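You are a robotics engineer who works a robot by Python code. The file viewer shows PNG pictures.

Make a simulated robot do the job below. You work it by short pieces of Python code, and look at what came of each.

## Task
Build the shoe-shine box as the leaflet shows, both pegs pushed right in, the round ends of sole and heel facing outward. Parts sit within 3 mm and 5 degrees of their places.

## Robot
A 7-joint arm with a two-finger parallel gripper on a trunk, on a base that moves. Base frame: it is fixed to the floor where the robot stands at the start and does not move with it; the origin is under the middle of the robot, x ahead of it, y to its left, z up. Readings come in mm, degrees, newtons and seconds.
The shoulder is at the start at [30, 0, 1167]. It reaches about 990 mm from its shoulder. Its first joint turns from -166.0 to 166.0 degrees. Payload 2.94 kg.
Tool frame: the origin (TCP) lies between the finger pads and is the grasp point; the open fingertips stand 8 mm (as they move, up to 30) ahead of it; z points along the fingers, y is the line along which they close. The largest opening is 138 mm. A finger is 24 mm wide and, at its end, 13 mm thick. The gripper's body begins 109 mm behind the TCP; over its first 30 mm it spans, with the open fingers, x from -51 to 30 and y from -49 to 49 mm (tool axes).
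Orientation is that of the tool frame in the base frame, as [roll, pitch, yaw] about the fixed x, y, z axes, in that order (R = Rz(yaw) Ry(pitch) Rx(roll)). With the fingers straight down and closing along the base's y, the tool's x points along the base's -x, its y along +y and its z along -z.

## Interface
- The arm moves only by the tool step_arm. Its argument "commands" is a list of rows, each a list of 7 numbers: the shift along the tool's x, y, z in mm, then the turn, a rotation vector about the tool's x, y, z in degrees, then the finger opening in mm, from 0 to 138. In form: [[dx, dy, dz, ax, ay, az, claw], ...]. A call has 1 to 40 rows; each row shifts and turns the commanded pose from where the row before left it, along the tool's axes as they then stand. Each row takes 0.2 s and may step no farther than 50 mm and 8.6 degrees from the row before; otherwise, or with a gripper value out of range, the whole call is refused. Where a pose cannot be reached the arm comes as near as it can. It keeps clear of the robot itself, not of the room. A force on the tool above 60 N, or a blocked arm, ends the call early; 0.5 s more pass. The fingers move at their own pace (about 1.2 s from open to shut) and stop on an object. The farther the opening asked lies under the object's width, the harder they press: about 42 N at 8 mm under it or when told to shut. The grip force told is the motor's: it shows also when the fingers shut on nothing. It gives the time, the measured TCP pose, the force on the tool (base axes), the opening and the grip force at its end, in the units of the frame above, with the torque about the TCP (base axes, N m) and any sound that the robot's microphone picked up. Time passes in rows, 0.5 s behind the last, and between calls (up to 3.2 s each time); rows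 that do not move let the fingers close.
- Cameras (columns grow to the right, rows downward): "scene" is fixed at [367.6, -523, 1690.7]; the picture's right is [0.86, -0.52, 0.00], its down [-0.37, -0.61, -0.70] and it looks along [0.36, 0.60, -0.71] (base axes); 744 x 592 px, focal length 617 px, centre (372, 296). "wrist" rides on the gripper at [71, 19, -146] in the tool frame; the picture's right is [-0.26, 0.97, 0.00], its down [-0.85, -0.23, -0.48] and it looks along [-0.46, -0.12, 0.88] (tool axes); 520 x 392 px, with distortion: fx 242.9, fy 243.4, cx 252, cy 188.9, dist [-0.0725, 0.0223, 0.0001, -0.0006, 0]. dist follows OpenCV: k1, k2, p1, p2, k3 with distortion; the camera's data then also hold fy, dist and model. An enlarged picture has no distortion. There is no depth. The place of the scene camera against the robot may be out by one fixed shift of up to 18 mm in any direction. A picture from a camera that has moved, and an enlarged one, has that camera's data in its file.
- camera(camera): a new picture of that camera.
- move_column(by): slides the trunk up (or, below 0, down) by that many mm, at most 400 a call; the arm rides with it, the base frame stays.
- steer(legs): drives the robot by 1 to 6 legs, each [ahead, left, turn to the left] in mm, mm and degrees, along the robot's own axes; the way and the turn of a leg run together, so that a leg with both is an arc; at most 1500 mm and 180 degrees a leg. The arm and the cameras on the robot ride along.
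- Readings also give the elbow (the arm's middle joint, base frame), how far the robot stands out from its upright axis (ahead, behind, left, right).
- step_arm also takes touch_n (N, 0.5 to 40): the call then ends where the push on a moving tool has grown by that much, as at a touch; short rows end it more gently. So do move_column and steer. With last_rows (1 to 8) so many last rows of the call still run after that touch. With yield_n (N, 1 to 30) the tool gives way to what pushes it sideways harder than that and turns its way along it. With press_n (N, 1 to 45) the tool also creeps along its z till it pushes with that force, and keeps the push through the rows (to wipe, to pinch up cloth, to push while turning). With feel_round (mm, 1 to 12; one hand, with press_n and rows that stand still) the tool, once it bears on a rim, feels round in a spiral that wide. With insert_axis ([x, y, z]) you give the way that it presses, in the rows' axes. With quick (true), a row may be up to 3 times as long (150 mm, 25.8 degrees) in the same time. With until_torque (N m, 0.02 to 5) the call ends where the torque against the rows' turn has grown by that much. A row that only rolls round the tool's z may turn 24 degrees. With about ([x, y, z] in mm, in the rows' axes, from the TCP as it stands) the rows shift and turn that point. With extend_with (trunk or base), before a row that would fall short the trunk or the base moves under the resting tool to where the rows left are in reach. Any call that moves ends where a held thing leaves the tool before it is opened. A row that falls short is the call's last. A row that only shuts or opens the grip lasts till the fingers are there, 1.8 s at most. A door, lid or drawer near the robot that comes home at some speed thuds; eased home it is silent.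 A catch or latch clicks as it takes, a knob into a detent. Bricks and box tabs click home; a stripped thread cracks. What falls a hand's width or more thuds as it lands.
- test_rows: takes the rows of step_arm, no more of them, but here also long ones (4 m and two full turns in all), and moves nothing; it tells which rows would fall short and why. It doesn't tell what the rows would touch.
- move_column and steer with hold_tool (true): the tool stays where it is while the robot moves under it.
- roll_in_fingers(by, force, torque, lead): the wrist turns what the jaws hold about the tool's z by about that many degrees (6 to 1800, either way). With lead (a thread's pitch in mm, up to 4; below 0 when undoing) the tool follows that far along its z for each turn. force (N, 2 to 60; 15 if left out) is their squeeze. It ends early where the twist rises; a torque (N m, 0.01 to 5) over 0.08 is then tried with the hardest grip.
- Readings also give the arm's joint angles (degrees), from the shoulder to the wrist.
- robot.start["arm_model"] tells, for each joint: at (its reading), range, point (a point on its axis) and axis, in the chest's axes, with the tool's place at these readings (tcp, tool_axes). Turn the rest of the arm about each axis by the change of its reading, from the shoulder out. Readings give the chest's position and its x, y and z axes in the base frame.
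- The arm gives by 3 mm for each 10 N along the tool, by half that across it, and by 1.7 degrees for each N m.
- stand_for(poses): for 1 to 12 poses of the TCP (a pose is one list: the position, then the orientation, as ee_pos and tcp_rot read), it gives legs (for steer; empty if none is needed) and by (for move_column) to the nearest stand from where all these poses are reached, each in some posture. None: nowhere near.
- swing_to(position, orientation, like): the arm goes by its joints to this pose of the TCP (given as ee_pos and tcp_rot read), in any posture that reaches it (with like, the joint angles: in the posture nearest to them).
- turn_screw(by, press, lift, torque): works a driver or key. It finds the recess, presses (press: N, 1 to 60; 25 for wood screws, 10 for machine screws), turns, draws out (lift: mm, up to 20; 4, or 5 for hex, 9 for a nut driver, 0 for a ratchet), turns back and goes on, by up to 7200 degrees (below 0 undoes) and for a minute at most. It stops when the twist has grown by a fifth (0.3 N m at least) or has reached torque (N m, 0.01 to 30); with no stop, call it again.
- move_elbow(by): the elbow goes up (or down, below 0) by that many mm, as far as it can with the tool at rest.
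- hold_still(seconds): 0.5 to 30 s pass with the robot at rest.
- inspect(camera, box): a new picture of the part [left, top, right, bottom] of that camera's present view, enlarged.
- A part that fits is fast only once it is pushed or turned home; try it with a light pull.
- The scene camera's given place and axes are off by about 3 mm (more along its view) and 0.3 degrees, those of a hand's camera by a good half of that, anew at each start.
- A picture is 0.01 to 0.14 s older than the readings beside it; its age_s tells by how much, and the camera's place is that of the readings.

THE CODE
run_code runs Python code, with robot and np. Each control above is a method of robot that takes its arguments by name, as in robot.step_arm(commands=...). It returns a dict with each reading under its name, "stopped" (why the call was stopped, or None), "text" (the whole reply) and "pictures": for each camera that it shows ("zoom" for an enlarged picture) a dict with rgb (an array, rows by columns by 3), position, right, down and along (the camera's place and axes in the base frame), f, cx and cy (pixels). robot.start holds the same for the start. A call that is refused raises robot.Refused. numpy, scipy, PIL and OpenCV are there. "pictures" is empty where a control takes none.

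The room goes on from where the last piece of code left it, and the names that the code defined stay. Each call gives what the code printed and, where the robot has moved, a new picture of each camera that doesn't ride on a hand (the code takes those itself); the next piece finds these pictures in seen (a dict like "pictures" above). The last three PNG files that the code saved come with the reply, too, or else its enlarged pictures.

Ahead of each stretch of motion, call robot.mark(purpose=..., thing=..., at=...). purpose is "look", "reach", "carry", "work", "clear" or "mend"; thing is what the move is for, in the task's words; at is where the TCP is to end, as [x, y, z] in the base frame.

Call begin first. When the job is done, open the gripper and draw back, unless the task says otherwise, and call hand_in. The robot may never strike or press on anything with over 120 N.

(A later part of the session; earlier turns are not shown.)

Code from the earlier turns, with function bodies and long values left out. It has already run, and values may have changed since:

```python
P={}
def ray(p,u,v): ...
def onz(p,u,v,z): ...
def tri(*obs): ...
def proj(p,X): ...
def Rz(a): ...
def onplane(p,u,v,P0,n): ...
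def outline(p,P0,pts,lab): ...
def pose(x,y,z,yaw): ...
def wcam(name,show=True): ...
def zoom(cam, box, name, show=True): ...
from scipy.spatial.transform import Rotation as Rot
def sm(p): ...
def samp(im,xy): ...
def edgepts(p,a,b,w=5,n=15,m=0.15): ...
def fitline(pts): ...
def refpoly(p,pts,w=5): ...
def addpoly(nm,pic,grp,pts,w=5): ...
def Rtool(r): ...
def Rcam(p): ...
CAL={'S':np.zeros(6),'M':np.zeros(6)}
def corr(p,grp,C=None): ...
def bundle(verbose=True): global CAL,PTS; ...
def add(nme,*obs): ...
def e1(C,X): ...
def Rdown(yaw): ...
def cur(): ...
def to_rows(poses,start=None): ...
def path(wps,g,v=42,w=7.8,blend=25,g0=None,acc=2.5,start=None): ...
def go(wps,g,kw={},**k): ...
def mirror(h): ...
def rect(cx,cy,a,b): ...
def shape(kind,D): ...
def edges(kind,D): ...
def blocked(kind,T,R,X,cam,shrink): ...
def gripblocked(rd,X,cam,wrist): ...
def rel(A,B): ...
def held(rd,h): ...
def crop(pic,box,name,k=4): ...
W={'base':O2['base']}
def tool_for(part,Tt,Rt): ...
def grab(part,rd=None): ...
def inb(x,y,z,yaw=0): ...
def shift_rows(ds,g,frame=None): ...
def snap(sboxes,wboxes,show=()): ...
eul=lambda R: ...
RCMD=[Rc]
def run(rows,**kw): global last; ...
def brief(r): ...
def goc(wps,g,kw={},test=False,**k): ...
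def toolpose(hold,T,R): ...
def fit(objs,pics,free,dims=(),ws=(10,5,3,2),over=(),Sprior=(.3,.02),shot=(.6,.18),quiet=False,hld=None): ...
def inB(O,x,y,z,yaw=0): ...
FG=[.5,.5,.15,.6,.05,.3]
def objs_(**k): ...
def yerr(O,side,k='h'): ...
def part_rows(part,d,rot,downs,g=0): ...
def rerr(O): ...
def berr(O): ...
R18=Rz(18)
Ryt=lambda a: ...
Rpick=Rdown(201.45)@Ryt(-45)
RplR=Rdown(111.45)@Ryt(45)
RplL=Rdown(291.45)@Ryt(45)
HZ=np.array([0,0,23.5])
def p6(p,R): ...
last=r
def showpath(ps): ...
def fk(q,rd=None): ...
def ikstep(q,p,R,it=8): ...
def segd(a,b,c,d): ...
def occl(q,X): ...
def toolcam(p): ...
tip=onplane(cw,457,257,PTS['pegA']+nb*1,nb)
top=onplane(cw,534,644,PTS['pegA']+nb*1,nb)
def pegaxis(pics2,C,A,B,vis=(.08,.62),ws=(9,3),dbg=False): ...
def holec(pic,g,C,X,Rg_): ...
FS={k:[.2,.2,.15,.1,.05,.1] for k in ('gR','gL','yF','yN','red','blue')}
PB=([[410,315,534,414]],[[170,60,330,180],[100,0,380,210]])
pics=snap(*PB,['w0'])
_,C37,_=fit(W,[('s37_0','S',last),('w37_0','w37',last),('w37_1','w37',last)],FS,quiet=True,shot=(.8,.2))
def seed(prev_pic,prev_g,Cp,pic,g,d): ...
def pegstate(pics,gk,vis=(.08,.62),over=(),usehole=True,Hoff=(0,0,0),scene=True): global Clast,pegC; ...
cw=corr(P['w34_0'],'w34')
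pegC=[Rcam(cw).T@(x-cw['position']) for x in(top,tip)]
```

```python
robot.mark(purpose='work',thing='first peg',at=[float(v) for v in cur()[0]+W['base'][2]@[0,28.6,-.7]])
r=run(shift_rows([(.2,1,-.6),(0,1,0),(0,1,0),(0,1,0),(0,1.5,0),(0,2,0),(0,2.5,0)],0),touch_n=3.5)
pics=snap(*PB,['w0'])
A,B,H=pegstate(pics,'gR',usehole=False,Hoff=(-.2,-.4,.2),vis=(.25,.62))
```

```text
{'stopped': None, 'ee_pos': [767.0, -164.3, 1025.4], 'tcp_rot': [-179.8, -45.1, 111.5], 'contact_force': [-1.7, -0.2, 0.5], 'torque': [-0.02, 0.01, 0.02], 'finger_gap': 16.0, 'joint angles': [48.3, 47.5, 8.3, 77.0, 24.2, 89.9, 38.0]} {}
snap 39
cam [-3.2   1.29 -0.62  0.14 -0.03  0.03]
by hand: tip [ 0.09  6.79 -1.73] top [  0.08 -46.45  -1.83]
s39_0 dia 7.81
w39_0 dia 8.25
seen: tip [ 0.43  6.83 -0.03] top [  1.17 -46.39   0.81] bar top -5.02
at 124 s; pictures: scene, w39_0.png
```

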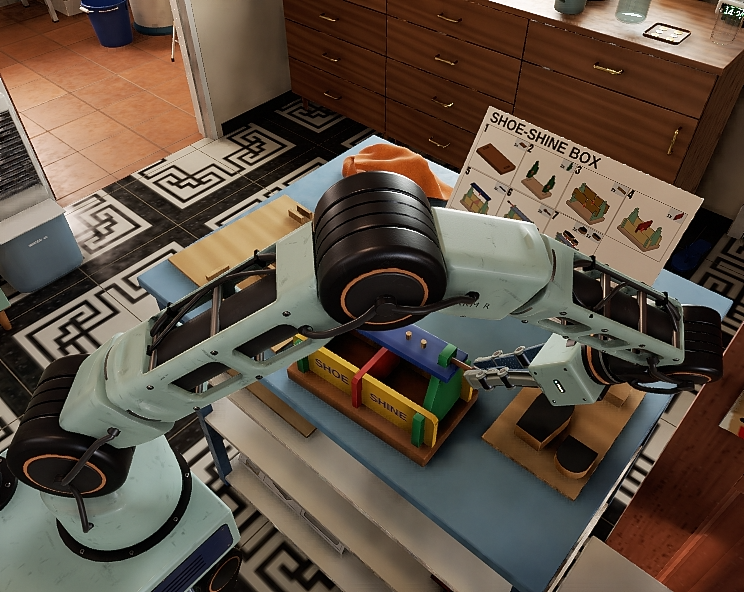

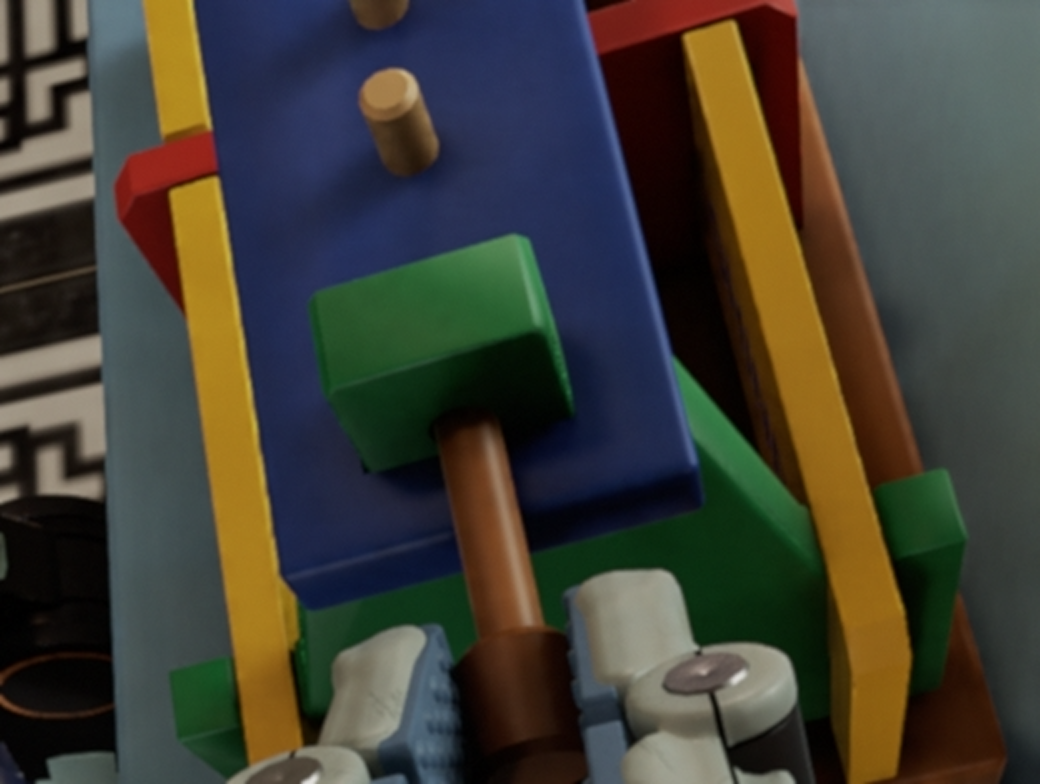

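```python
r=run(shift_rows([(-.5,2.5,0),(-.1,3,-.1),(-.1,3,-.1),(-.1,3,0),(0,3,0),(0,2,0),(0,1.5,0),(0,1,0),(0,1,0),(0,1,0),(0,1,0),(0,1,0)],0),touch_n=4)
pics=snap(*PB,['w0','s0'])
A,B,H=pegstate(pics,'gR',usehole=False,Hoff=(-.2,-.4,.2),scene=False)
```

```text
{'stopped': None, 'ee_pos': [757.1, -144.2, 1025.6], 'tcp_rot': [-179.8, -44.9, 111.5], 'contact_force': [-0.5, -2.1, 0.2], 'torque': [0.0, 0.0, 0.0], 'finger_gap': 16.0, 'joint angles': [47.3, 44.9, 8.7, 82.0, 25.1, 87.0, 38.3]} {}
snap 40
cam [-1.64 -0.95 -2.87  0.36 -0.06  0.03]
by hand: tip [-0.56 26.9  -2.09] top [ -0.56 -26.35  -2.43]
at 127 s; pictures: scene, s40_0.png, w40_0.png
```

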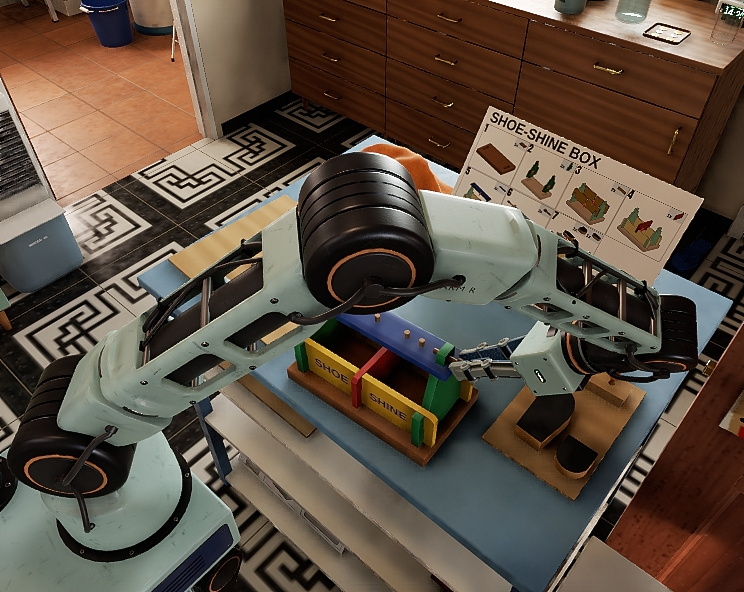

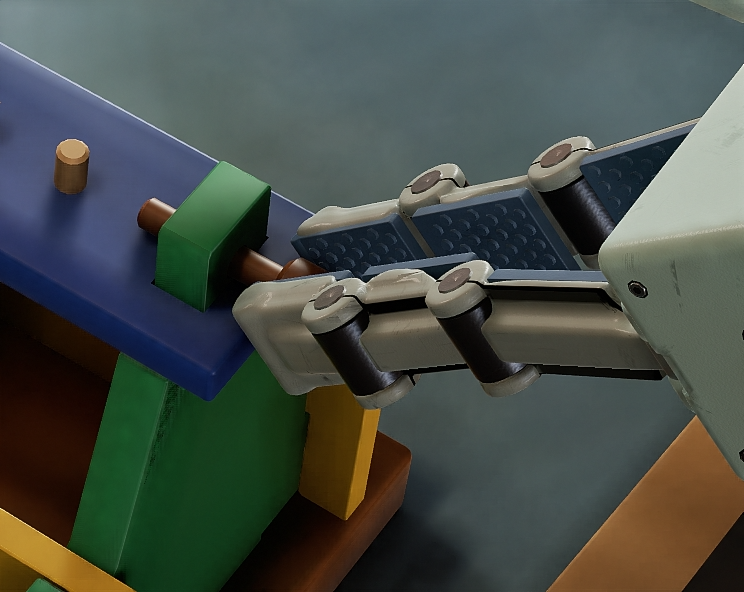

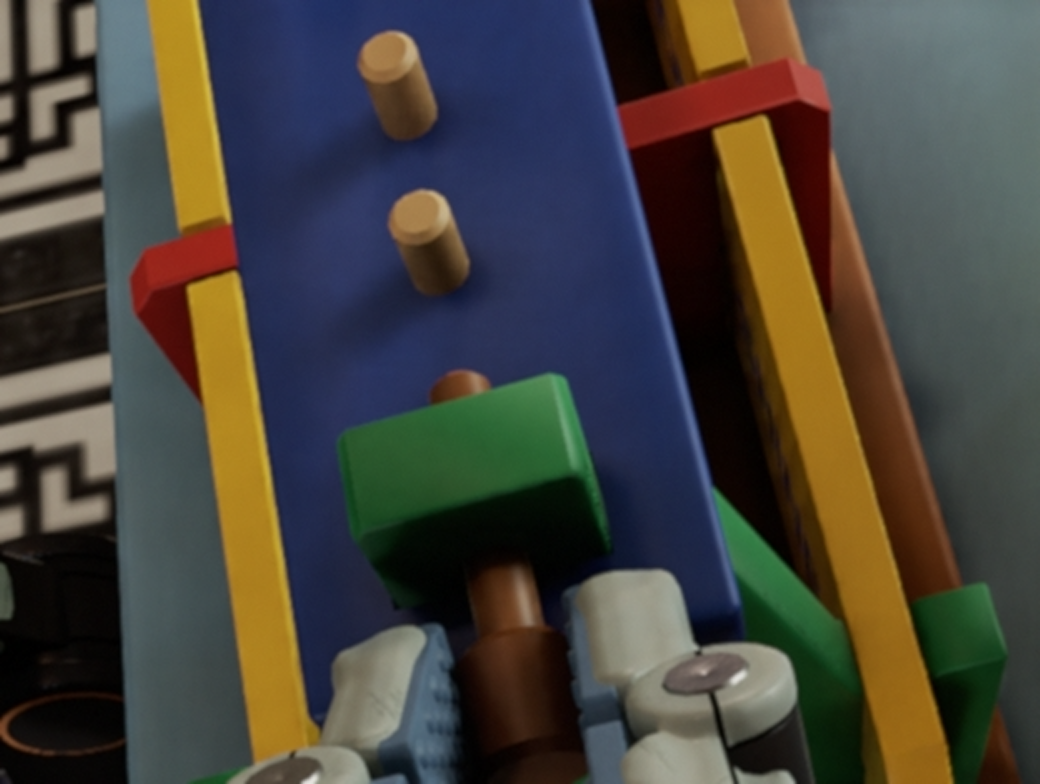

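```python
robot.mark(purpose='clear',thing='first peg',at=[float(v) for v in cur()[0]-RplR[:,2]*45])
r=run([[0,0,0,0,0,0,34]])
pics=snap(*PB,['w0'])
r=run([[0,0,-4,0,0,0,34],[0,0,-8,0,0,0,34],[0,0,-15,0,0,0,34],[0,0,-18,0,0,0,34]])
pics=snap(*PB,['w0','s0'])
O,C,D=fit(W,pics,{**FS,'gR':FG,'blue':[.5,2,.3,.1,.2,.2]},shot=(1,.2),ws=(14,8,5,3,2))
```

```text
{'stopped': None, 'ee_pos': [757.3, -143.3, 1025.1], 'tcp_rot': [-179.8, -44.9, 111.5], 'contact_force': [0.7, 0.5, -0.1], 'torque': [-0.01, 0.03, 0.02], 'finger_gap': 33.8, 'joint angles': [47.3, 44.9, 8.7, 82.0, 25.1, 87.0, 38.3]} {'mean force': [0.1, -0.69, 0.13]}
snap 41
{'stopped': None, 'ee_pos': [769.7, -174.3, 1057.5], 'tcp_rot': [-179.8, -44.9, 111.3], 'contact_force': [-0.9, 0.6, -0.4], 'torque': [-0.01, -0.02, 0.01], 'finger_gap': 33.8, 'joint angles': [48.5, 45.8, 8.0, 74.2, 24.4, 94.1, 39.6]} {}
snap 42
n 1464 of 1783 med px 0.51
gR [ 741.28 -106.7   866.5 ] [ 0.25  0.05 22.16] | rel base [  -0.3  -115.01   -0.4 ] [0.25 0.05 0.71]
gL [657.47 106.9  867.41] [ 0.21 -0.08 21.87] | rel base [ -0.19 114.44   0.51] [ 0.21 -0.08  0.42]
yF [747.68  18.62 868.76] [  0.09   0.01 -68.58] | rel base [51.49 -0.7   1.86] [  0.09   0.01 -90.03]
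yN [651.57 -19.09 868.14] [  0.21   0.06 -68.5 ] | rel base [-51.76  -0.65   1.24] [  0.21   0.06 -89.95]
red [699.13  -0.49 867.89] [ 0.14 -0.03 21.59] | rel base [-0.69 -0.74  0.99] [ 0.14 -0.03  0.14]
blue [ 699.74    0.27 1004.55] [ 0.16  0.36 21.46] | rel base [  0.16  -0.25 137.65] [0.16 0.36 0.01]
 cam S [ 0.17  0.02  0.14  0.   -0.01 -0.01]
 cam w42 [-1.7   0.88 -0.9   0.26 -0.02  0.  ]
at 129 s; pictures: scene, w41_0.png, s42_0.png, w42_0.png
```

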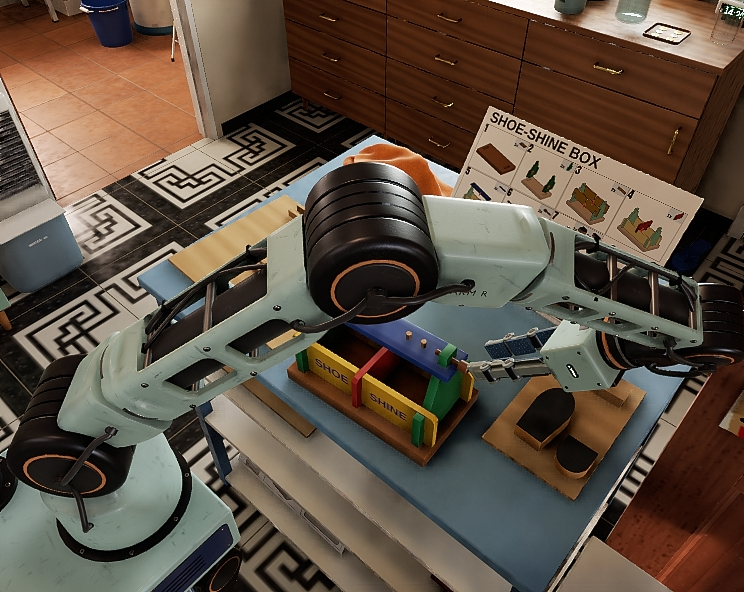

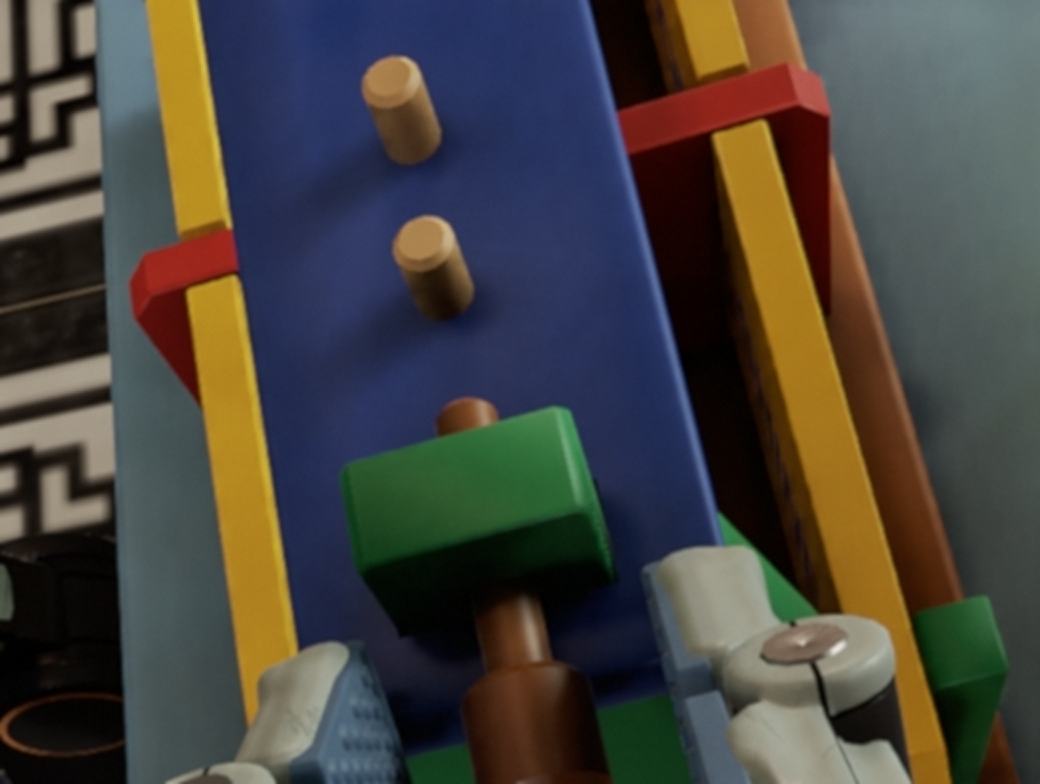

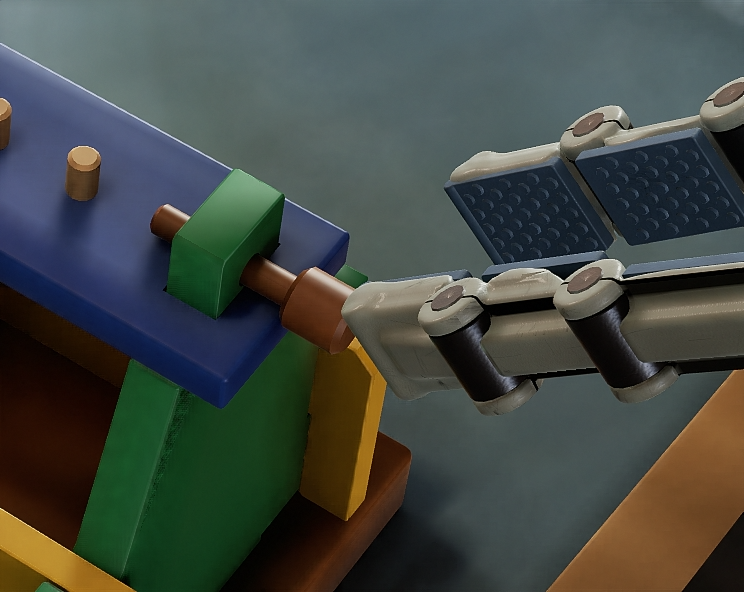

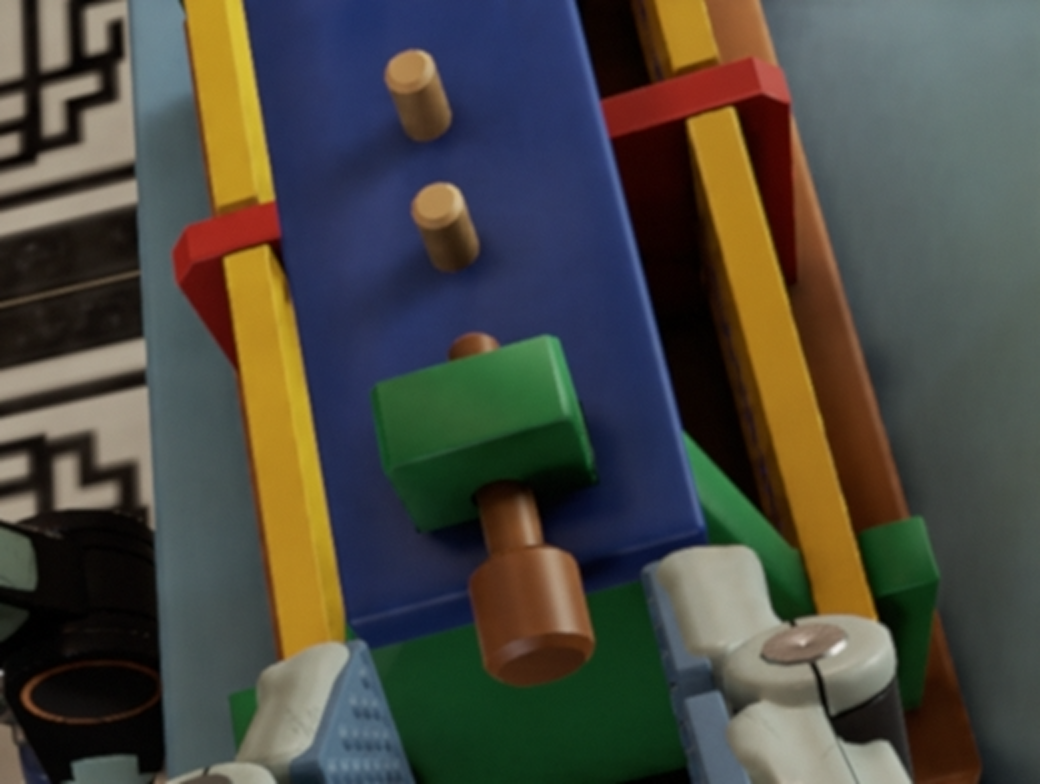

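```python
cw=corr(P['w42_0'],'w42',C);b=O['blue'];zc=b[1][2]+4.4
for uv in [(540,664),(470,585),(577,561)]: print(b[2].T@(onz(cw,*uv,zc)-b[1]))
print(b[2].T@(onz(cw,519,547,zc+8.4)-b[1]),b[2].T@(onz(cw,472,333,zc+3.3)-b[1]))
hB=np.array([1016.2,-202.8,895.3]);gB=hB-Rpick@HZ
st=(cur()[0],RCMD[0]);pre=gB-Rpick[:,2]*26+[0,0,6]
ps=path([(cur()[0]+W['base'][2]@[10,-25,10],RplR),(gB-Rpick[:,2]*40+[0,0,45],Rpick),(pre,Rpick)],34,start=st,blend=15)
rows=to_rows(ps,st);print(len(rows),robot.test_rows(commands=rows)['text']);showpath(ps)
q=last['joint angles']
for p,R,g in ps: q=ikstep(q,p,R);print(q.round(),(R18.T@fk(q)[2][3]).round(),(R18.T@fk(q)[2][5]).round())
```

```text
[   0.11 -150.06    4.81]
[  -7.54 -135.32    4.72]
[   8.33 -135.92    4.82]
[   1.34 -135.86   13.18] [  0.47 -96.65   7.97]
20 every row is in reach
[   4. -174.  172.] [  23. -238.  357.] [   4. -387.  386.]
[  12. -190.  178.] [  30. -253.  363.] [  12. -402.  393.]
[  22. -200.  173.] [  31. -249.  363.] [  21. -396.  402.]
[  33. -207.  166.] [  30. -241.  359.] [  28. -386.  409.]
[  44. -215.  159.] [  28. -234.  354.] [  33. -375.  415.]
[  56. -223.  153.] [  26. -229.  347.] [  35. -363.  420.]
[  67. -231.  147.] [  22. -224.  338.] [  36. -352.  422.]
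[  79. -239.  141.] [  18. -222.  327.] [  35. -341.  422.]
[  91. -246.  135.] [  14. -221.  314.] [  32. -330.  419.]
[ 104. -254.  130.] [  11. -221.  300.] [  28. -321.  414.]
[ 116. -261.  125.] [   7. -224.  284.] [  23. -313.  407.]
[ 129. -269.  120.] [   5. -228.  267.] [  17. -306.  398.]
[ 141. -276.  115.] [   3. -234.  249.] [  10. -301.  386.]
[ 154. -283.  111.] [   3. -243.  230.] [   4. -298.  372.]
[ 166. -290.  107.] [   3. -253.  210.] [  -3. -297.  357.]
[ 179. -296.  103.] [   6. -265.  190.] [  -9. -299.  339.]
[ 191. -302.   99.] [  10. -279.  171.] [ -15. -302.  320.]
[ 201. -305.   78.] [  16. -286.  143.] [ -13. -305.  292.]
[ 205. -305.   56.] [  21. -286.  120.] [  -8. -305.  269.]
[ 207. -305.   48.] [  22. -286.  113.] [  -7. -305.  262.]
[49. 47.  8. 72. 24. 95. 40.] [ 447. -390. 1388.] [ 693. -602. 1252.]
[49. 49.  8. 66. 24. 98. 40.] [ 452. -397. 1376.] [ 701. -616. 1260.]
[48. 49.  8. 65. 22. 96. 36.] [ 455. -393. 1377.] [ 710. -610. 1269.]
[47. 48.  9. 65. 20. 92. 31.] [ 456. -388. 1382.] [ 716. -599. 1276.]
[47. 47. 10. 67. 18. 88. 26.] [ 455. -382. 1388.] [ 721. -588. 1282.]
[46. 46. 10. 68. 16. 83. 20.] [ 454. -377. 1394.] [ 723. -576. 1287.]
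[46. 44. 11. 71. 15. 77. 15.] [ 451. -372. 1401.] [ 723. -565. 1289.]
[46. 43. 12. 73. 13. 71. 10.] [ 447. -368. 1407.] [ 721. -554. 1289.]
[46. 42. 13. 76. 12. 65.  4.] [ 443. -364. 1413.] [ 718. -544. 1286.]
[47. 41. 14. 79. 12. 59. -2.] [ 438. -363. 1418.] [ 713. -534. 1281.]
[48. 40. 16. 82. 11. 52. -8.] [ 433. -363. 1421.] [ 707. -527. 1274.]
[ 50.  40.  18.  85.  11.  45. -15.] [ 428. -365. 1423.] [ 701. -520. 1265.]
[ 52.  40.  21.  87.  11.  39. -22.] [ 422. -371. 1423.] [ 694. -516. 1253.]
[ 55.  41.  24.  90.  12.  32. -30.] [ 416. -381. 1419.] [ 687. -513. 1239.]
[ 58.  42.  29.  91.  12.  26. -38.] [ 408. -395. 1412.] [ 680. -513. 1224.]
[ 62.  45.  34.  93.  11.  20. -47.] [ 399. -413. 1400.] [ 674. -515. 1206.]
[ 67.  49.  40.  93.  10.  15. -55.] [ 389. -436. 1382.] [ 669. -519. 1187.]
[ 68.  54.  42.  93.   8.  11. -60.] [ 389. -453. 1359.] [ 671. -521. 1159.]
[ 67.  57.  42.  92.   7.   9. -61.] [ 397. -460. 1343.] [ 675. -521. 1136.]
[ 67.  58.  42.  91.   7.   9. -61.] [ 400. -463. 1337.] [ 677. -521. 1129.]
at 129 s; pictures: scene
```

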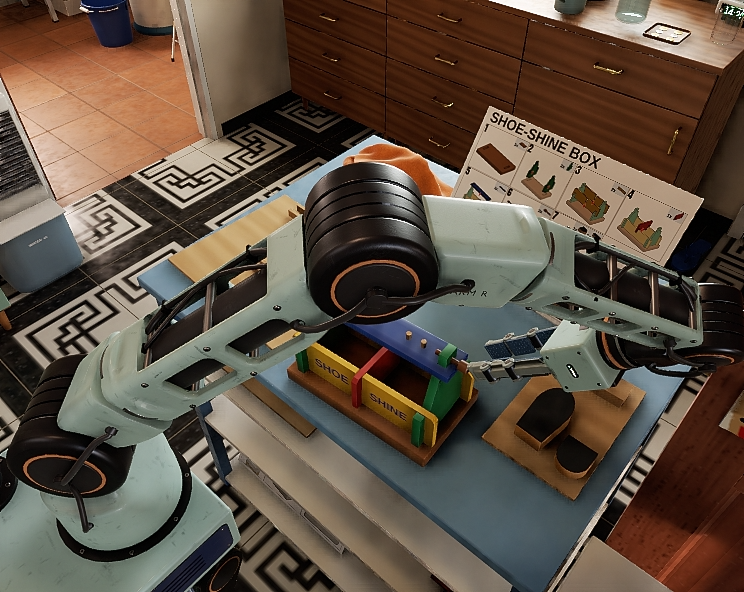

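```python
robot.mark(purpose='reach',thing='second peg',at=[float(v) for v in gB])
r=run(rows)
pics=snap([],[[170,80,330,200]],['w0'])
cw=corr(P[pics[0][0]],pics[0][1]);print(proj(cw,hB+[0,0,7]))
```

```text
{'stopped': None, 'ee_pos': [981.6, -212.7, 936.9], 'tcp_rot': [179.8, 44.9, -158.9], 'contact_force': [0.1, -1.0, -0.1], 'torque': [0.0, -0.03, 0.0], 'finger_gap': 33.8, 'joint angles': [67.4, 57.6, 42.0, 92.1, 4.3, 8.6, -58.3]} {}
snap 43
[[504.41 519.19]]
at 133 s; pictures: scene, w43_0.png
```

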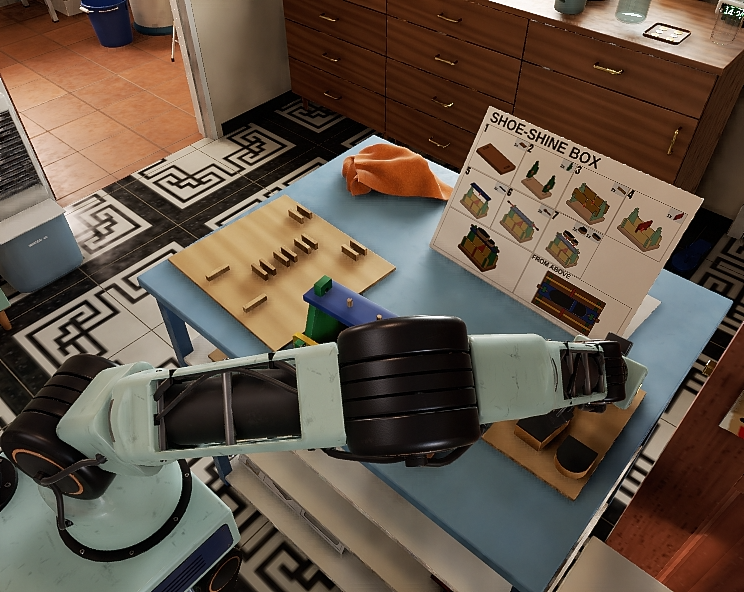

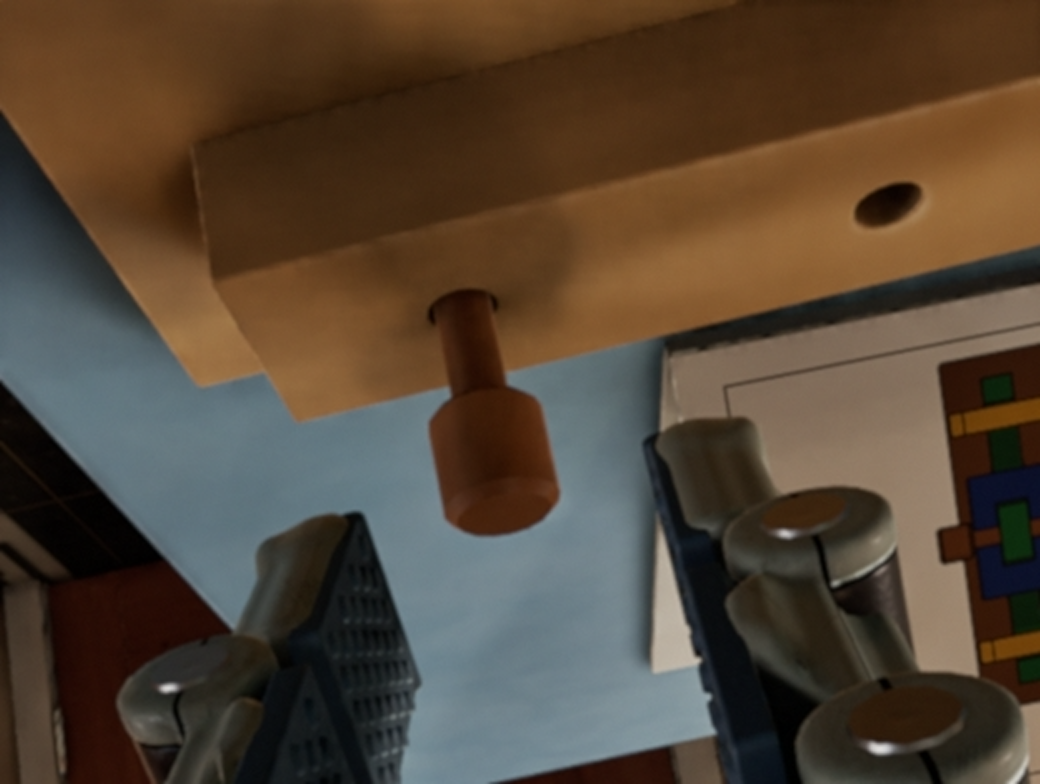

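```python
goc([(gB+[0,0,.3],None)],32,v=16)
pics=snap([],[[170,80,330,200]],['w0'])
run([[0,0,0,0,0,0,0]]);Rg=last
pics=snap([],[[170,80,330,200]],['w0']);picB=pics[0]
preL=inb(0,189,143.5)[0]-RplL@HZ
st=(cur()[0],RCMD[0])
ps=path([(cur()[0]+[0,0,85],RCMD[0]),(inb(130,-70,250)[0],Rdown(235)),(preL+W['base'][2]@[12,22,45],RplL),(preL,RplL)],0,start=st,blend=22)
rows=to_rows(ps,st);print(len(rows),robot.test_rows(commands=rows)['text'])
q=last['joint angles'];Bq=W['base']
for p,R,g in ps: q=ikstep(q,p,R);print(q.round(),*[np.round(Bq[2].T@(p+R@v-Bq[1])) for v in ([32,0,56],[85,19,-146],[0,0,-272])],occl(q,inb(0,135,142)[0]))
```

```text
{'stopped': None, 'ee_pos': [1001.3, -210.3, 911.2], 'tcp_rot': [-179.9, 45.0, -158.4], 'contact_force': [0.2, 0.7, -0.9], 'torque': [-0.01, -0.03, 0.0], 'finger_gap': 33.8, 'joint angles': [64.5, 62.1, 40.7, 87.2, 3.4, 8.3, -58.8]} {}
snap 44
{'stopped': None, 'ee_pos': [1001.1, -210.0, 911.1], 'tcp_rot': [-179.9, 45.0, -158.4], 'contact_force': [-1.1, 1.1, -0.4], 'torque': [-0.02, 0.0, 0.0], 'finger_gap': 15.5, 'joint angles': [64.5, 62.0, 40.7, 87.2, 3.4, 8.3, -58.8]} {'mean force': [0.07, 0.02, 0.02]}
snap 45
23 every row is in reach
[ 64.  61.  41.  87.   4.   9. -58.] [ 221. -306.  -12.] [  40. -287.   93.] [  11. -306.  243.] (96, 115)
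[ 64.  59.  41.  88.   4.  10. -57.] [ 221. -306.    6.] [  40. -287.  111.] [  11. -306.  261.] (87, 104)
[ 64.  55.  41.  88.   5.  12. -56.] [ 221. -306.   36.] [  40. -287.  141.] [  11. -306.  291.] (71, 84)
[ 63.  50.  39.  88.   6.  17. -54.] [ 216. -297.   70.] [  38. -281.  181.] [  14. -299.  331.] (43, 54)
[ 58.  44.  34.  89.   4.  24. -50.] [ 199. -266.   86.] [  33. -259.  214.] [  26. -274.  367.] (7, 31)
[ 52.  39.  31.  89.   2.  31. -47.] [ 182. -235.  103.] [  31. -236.  248.] [  41. -246.  400.] (31, 47)
[ 47.  36.  28.  88.  -2.  39. -44.] [ 166. -204.  120.] [  31. -211.  280.] [  57. -215.  431.] (57, 72)
[ 42.  33.  26.  87.  -5.  48. -42.] [ 149. -174.  138.] [  33. -185.  312.] [  75. -181.  459.] (76, 93)
[ 37.  32.  26.  84.  -8.  56. -40.] [ 133. -144.  156.] [  37. -158.  342.] [  94. -145.  484.] (90, 111)
[ 32.  32.  26.  81. -11.  65. -39.] [ 117. -114.  176.] [  42. -129.  371.] [ 113. -107.  505.] (100, 125)
[ 27.  32.  26.  78. -15.  73. -38.] [102. -86. 192.] [ 47. -97. 394.] [128. -64. 520.] (109, 139)
[ 22.  30.  26.  82. -19.  74. -36.] [ 89. -60. 192.] [ 45. -61. 397.] [127. -11. 515.] (124, 155)
[ 17.  29.  27.  85. -23.  75. -35.] [ 77. -34. 190.] [ 41. -23. 396.] [122.  45. 507.] (136, 172)
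[ 12.  29.  27.  88. -27.  77. -33.] [ 66.  -8. 189.] [ 36.  16. 395.] [114. 100. 497.] (147, 187)
[  6.  29.  28.  89. -31.  79. -31.] [ 55.  19. 188.] [ 32.  56. 394.] [104. 156. 484.] (156, 201)
[  1.  30.  29.  91. -35.  82. -30.] [ 45.  46. 188.] [ 26.  97. 391.] [ 91. 211. 470.] (164, 214)
[ -5.  32.  30.  91. -38.  85. -28.] [ 36.  74. 188.] [ 19. 139. 387.] [ 75. 265. 454.] (171, 226)
[-11.  34.  31.  90. -41.  89. -27.] [ 28. 103. 188.] [ 12. 182. 382.] [ 57. 317. 437.] (179, 239)
[-16.  37.  31.  89. -44.  93. -27.] [ 20. 133. 188.] [  3. 225. 376.] [ 37. 368. 418.] (187, 252)
[-21.  40.  32.  88. -46.  97. -27.] [ 12. 158. 184.] [ -6. 262. 366.] [ 15. 410. 397.] (194, 263)
[-22.  41.  31.  91. -47.  94. -26.] [  6. 154. 164.] [-13. 259. 344.] [  6. 408. 373.] (193, 262)
[-21.  42.  31.  94. -48.  92. -24.] [  1. 146. 148.] [-18. 251. 329.] [  1. 401. 358.] (191, 260)
[-21.  42.  31.  95. -48.  91. -24.] [  0. 143. 143.] [-19. 249. 323.] [  0. 398. 352.] (191, 259)
at 135 s; pictures: scene, w44_0.png, w45_0.png
```

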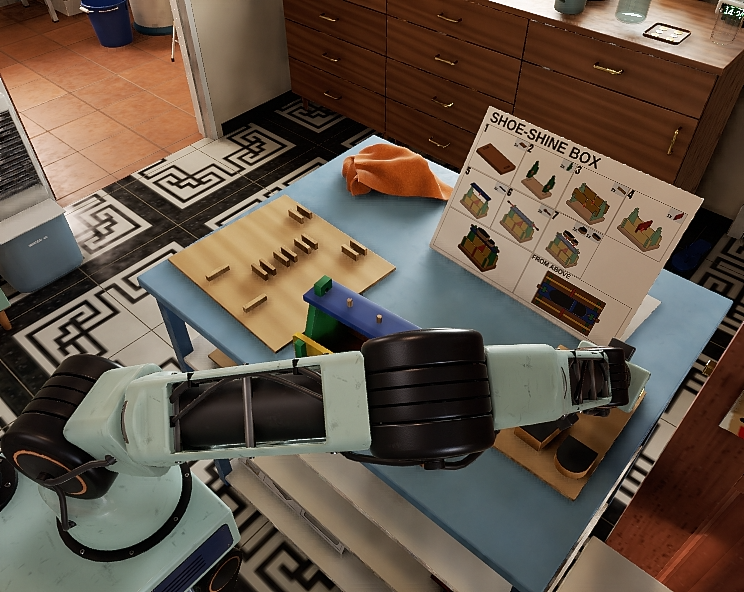

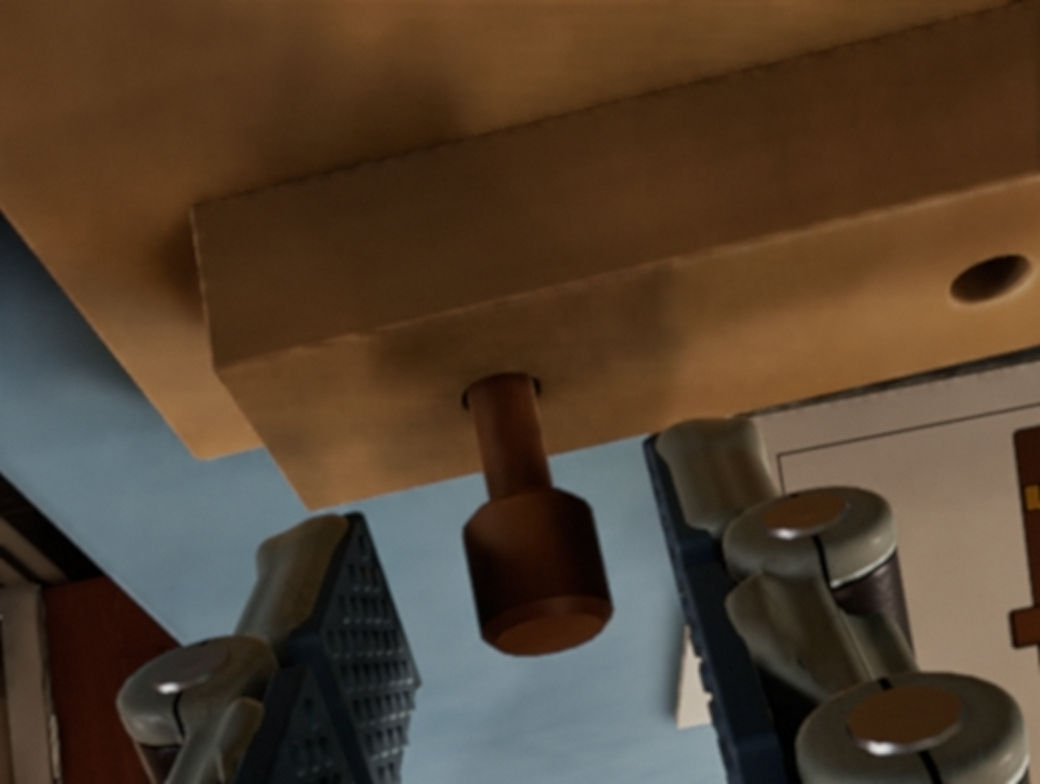

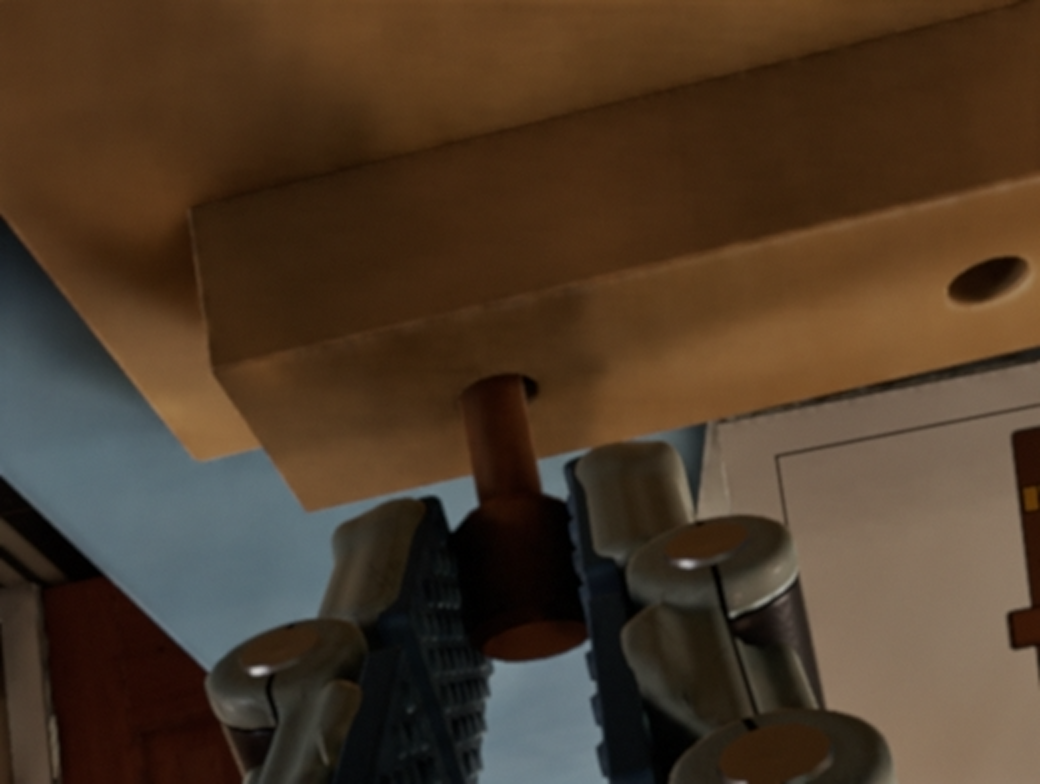

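```python
robot.mark(purpose='carry',thing='second peg',at=[float(v) for v in inb(0,141.5,142.5)[0]-RplL@HZ])
r=run(rows)
PBL=([[262,230,386,329]],[[170,60,330,180],[100,0,380,210]])
pics=snap(*PBL,['w0','s0'])
A,B,H=pegstate(pics,'gL',vis=(.08,.6))
```

```text
{'stopped': None, 'ee_pos': [626.8, 188.0, 1028.3], 'tcp_rot': [180.0, -44.9, -68.5], 'contact_force': [0.3, -0.5, -0.6], 'torque': [-0.01, -0.01, -0.04], 'finger_gap': 15.5, 'joint angles': [-20.1, 41.1, 31.3, 95.7, -47.8, 91.1, -23.9]} {}
snap 46
cam [ 1.8  -3.61 -0.04  0.    0.1   0.11]
w46_0 hole r 4.36
hole [ 0.1  0.  -0.7]
by hand: tip [ 1.02 16.05  1.17] top [ 0.95 69.29  1.21]
s46_0 dia 6.9
w46_0 dia 7.99
seen: tip [-0.03 16.05  3.39] top [ 0.29 69.29  3.68] bar top -4.92
at 140 s; pictures: scene, s46_0.png, w46_0.png
```

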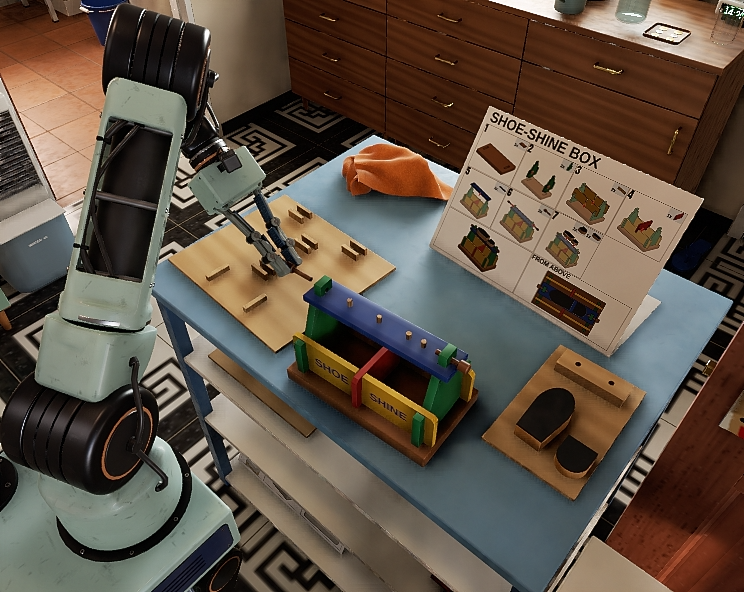

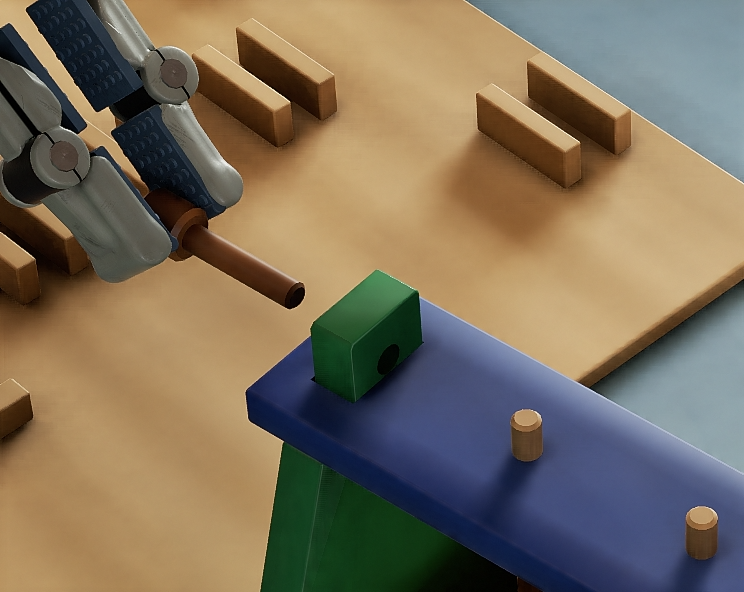

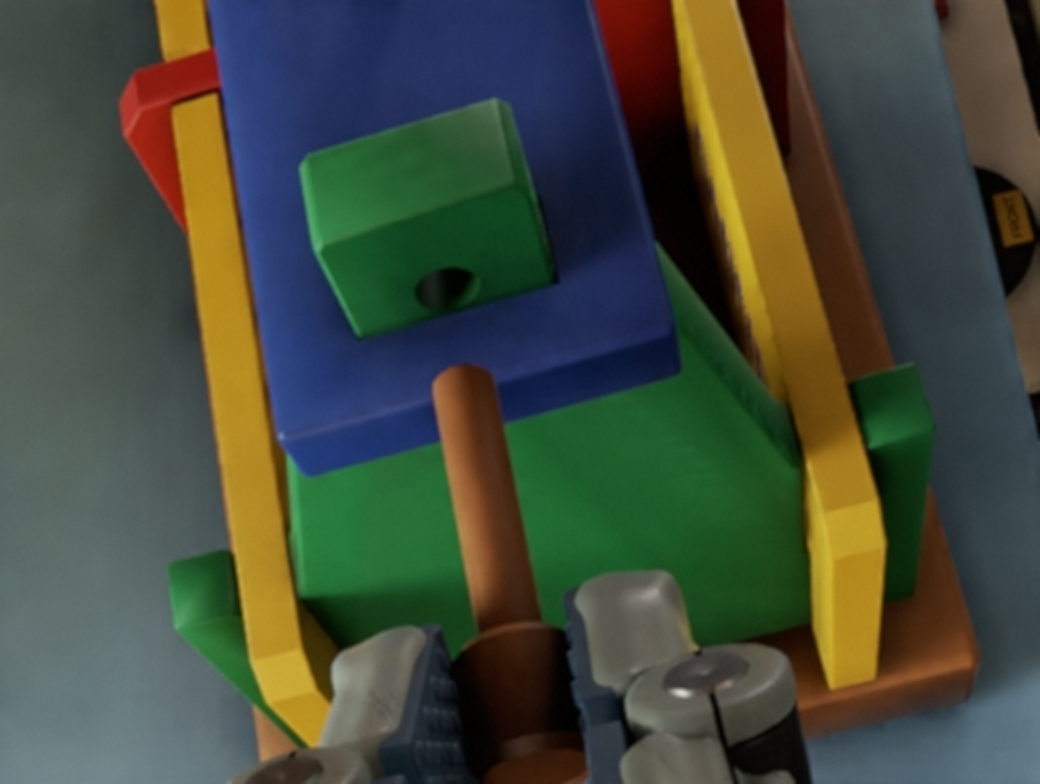

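```python
Rb=W['base'][2]
cs=corr(P['s46_0'],'S',Clast);cw=corr(P['w46_0'],'w46',Clast)
X,e=tri((cs,296,295),(cw,462,380));print('tip tri',Rb.T@(X-H),e)
A2,B2=pegaxis(pics[:2],Clast,A+(X-A)*[1,1,1],B+(X-A),(.08,.6),ws=(4,3,3));print(Rb.T@(A2-H),Rb.T@(B2-H))
g=W['gL'];Hi=H-Rb[:,1]*13.7;o=holec('s46_0','S',Clast,Hi,g[2]);print('inner hole',Rb.T@(onplane(*o,Hi,Rb[:,0])-Hi))
```

```text
tip tri [-0.2  17.69  4.98] [0.0, 0.0]
s46_0 dia 6.87
w46_0 dia 7.98
s46_0 dia 6.87
w46_0 dia 7.99
[-0.03 17.7   3.51] [ 0.3  70.94  3.64]
s46_0 hole r 4.38
inner hole [-0.   -0.04 -0.2 ]
at 140 s; pictures: none, as the robot has not moved
```

```python
crop('s46_0',(230,240,330,320),'c1',8)
im=P['s46_0']['rgb'][275:315,280:312].astype(float).sum(2);m=im<45;yy,xx=np.nonzero(m);u,v=xx.mean()+280.5,yy.mean()+275.5;print(u,v,m.sum())
X=onplane(cs,u,v,A2,Rb[:,0]);print(Rb.T@(X-H),proj(cw,X))
```

```text
294.57942238267145 298.4097472924188 277
[-0.03 18.53  3.13] [[465.18 394.06]]
at 140 s; pictures: c1.png
```

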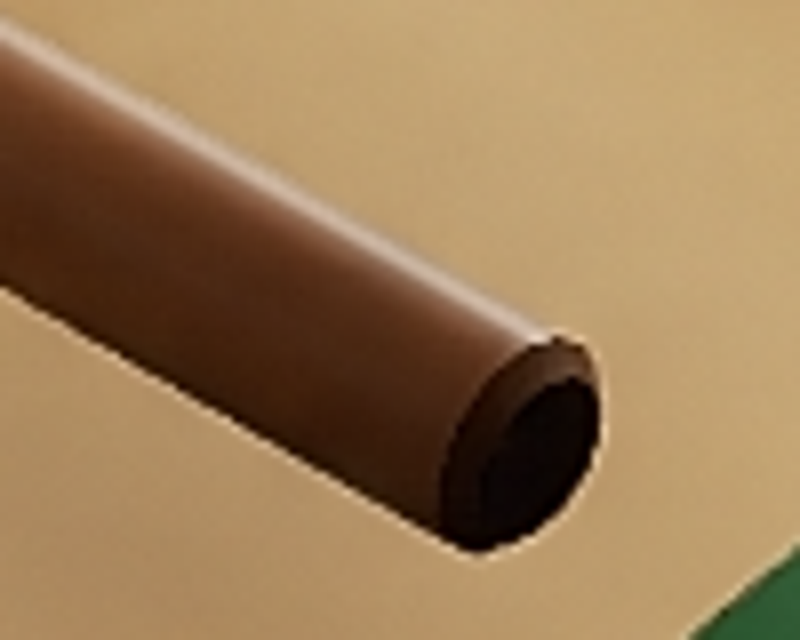

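```python
A3=onplane(cs,297.5,296.9,A2,Rb[:,0]);B3=A3+(B2-A2);print(Rb.T@(A3-H))
pegC=[Rcam(cw).T@(x-cw['position']) for x in(B3,A3)]
r=run(shift_rows([(0,-3,-1.8),(0,-4,-1.6),(0,-3.5,-.4),(0,-3,0)],0),touch_n=3)
prev=pics;Cp=Clast
pics=snap(*PBL,['w0','s0'])
seed(prev[1][0],prev[1][1],Cp,pics[1][0],pics[1][1],(0,-13.5,-3.8))
A,B,H=pegstate(pics,'gL',vis=(.25,.6),usehole=False,Hoff=(.1,0,-.25))
```

```text
[-0.03 17.38  4.34]
{'stopped': None, 'ee_pos': [629.4, 178.0, 1024.8], 'tcp_rot': [180.0, -45.0, -68.5], 'contact_force': [-0.4, -0.1, -0.2], 'torque': [-0.02, 0.0, 0.0], 'finger_gap': 15.5, 'joint angles': [-19.1, 40.4, 31.0, 97.5, -48.2, 89.6, -23.8]} {}
snap 47
seed [ 3.04 -5.28  0.65 -0.1   0.06  0.13]
cam [ 1.96 -3.69  0.47  0.07  0.16  0.13]
by hand: tip [-0.6   6.45  0.15] top [-0.28 59.69  0.46]
s47_0 dia 6.83
w47_0 dia 7.97
seen: tip [-0.62  6.46 -0.45] top [-0.29 59.7  -0.15] bar top -4.57
at 141 s; pictures: scene, s47_0.png, w47_0.png
```

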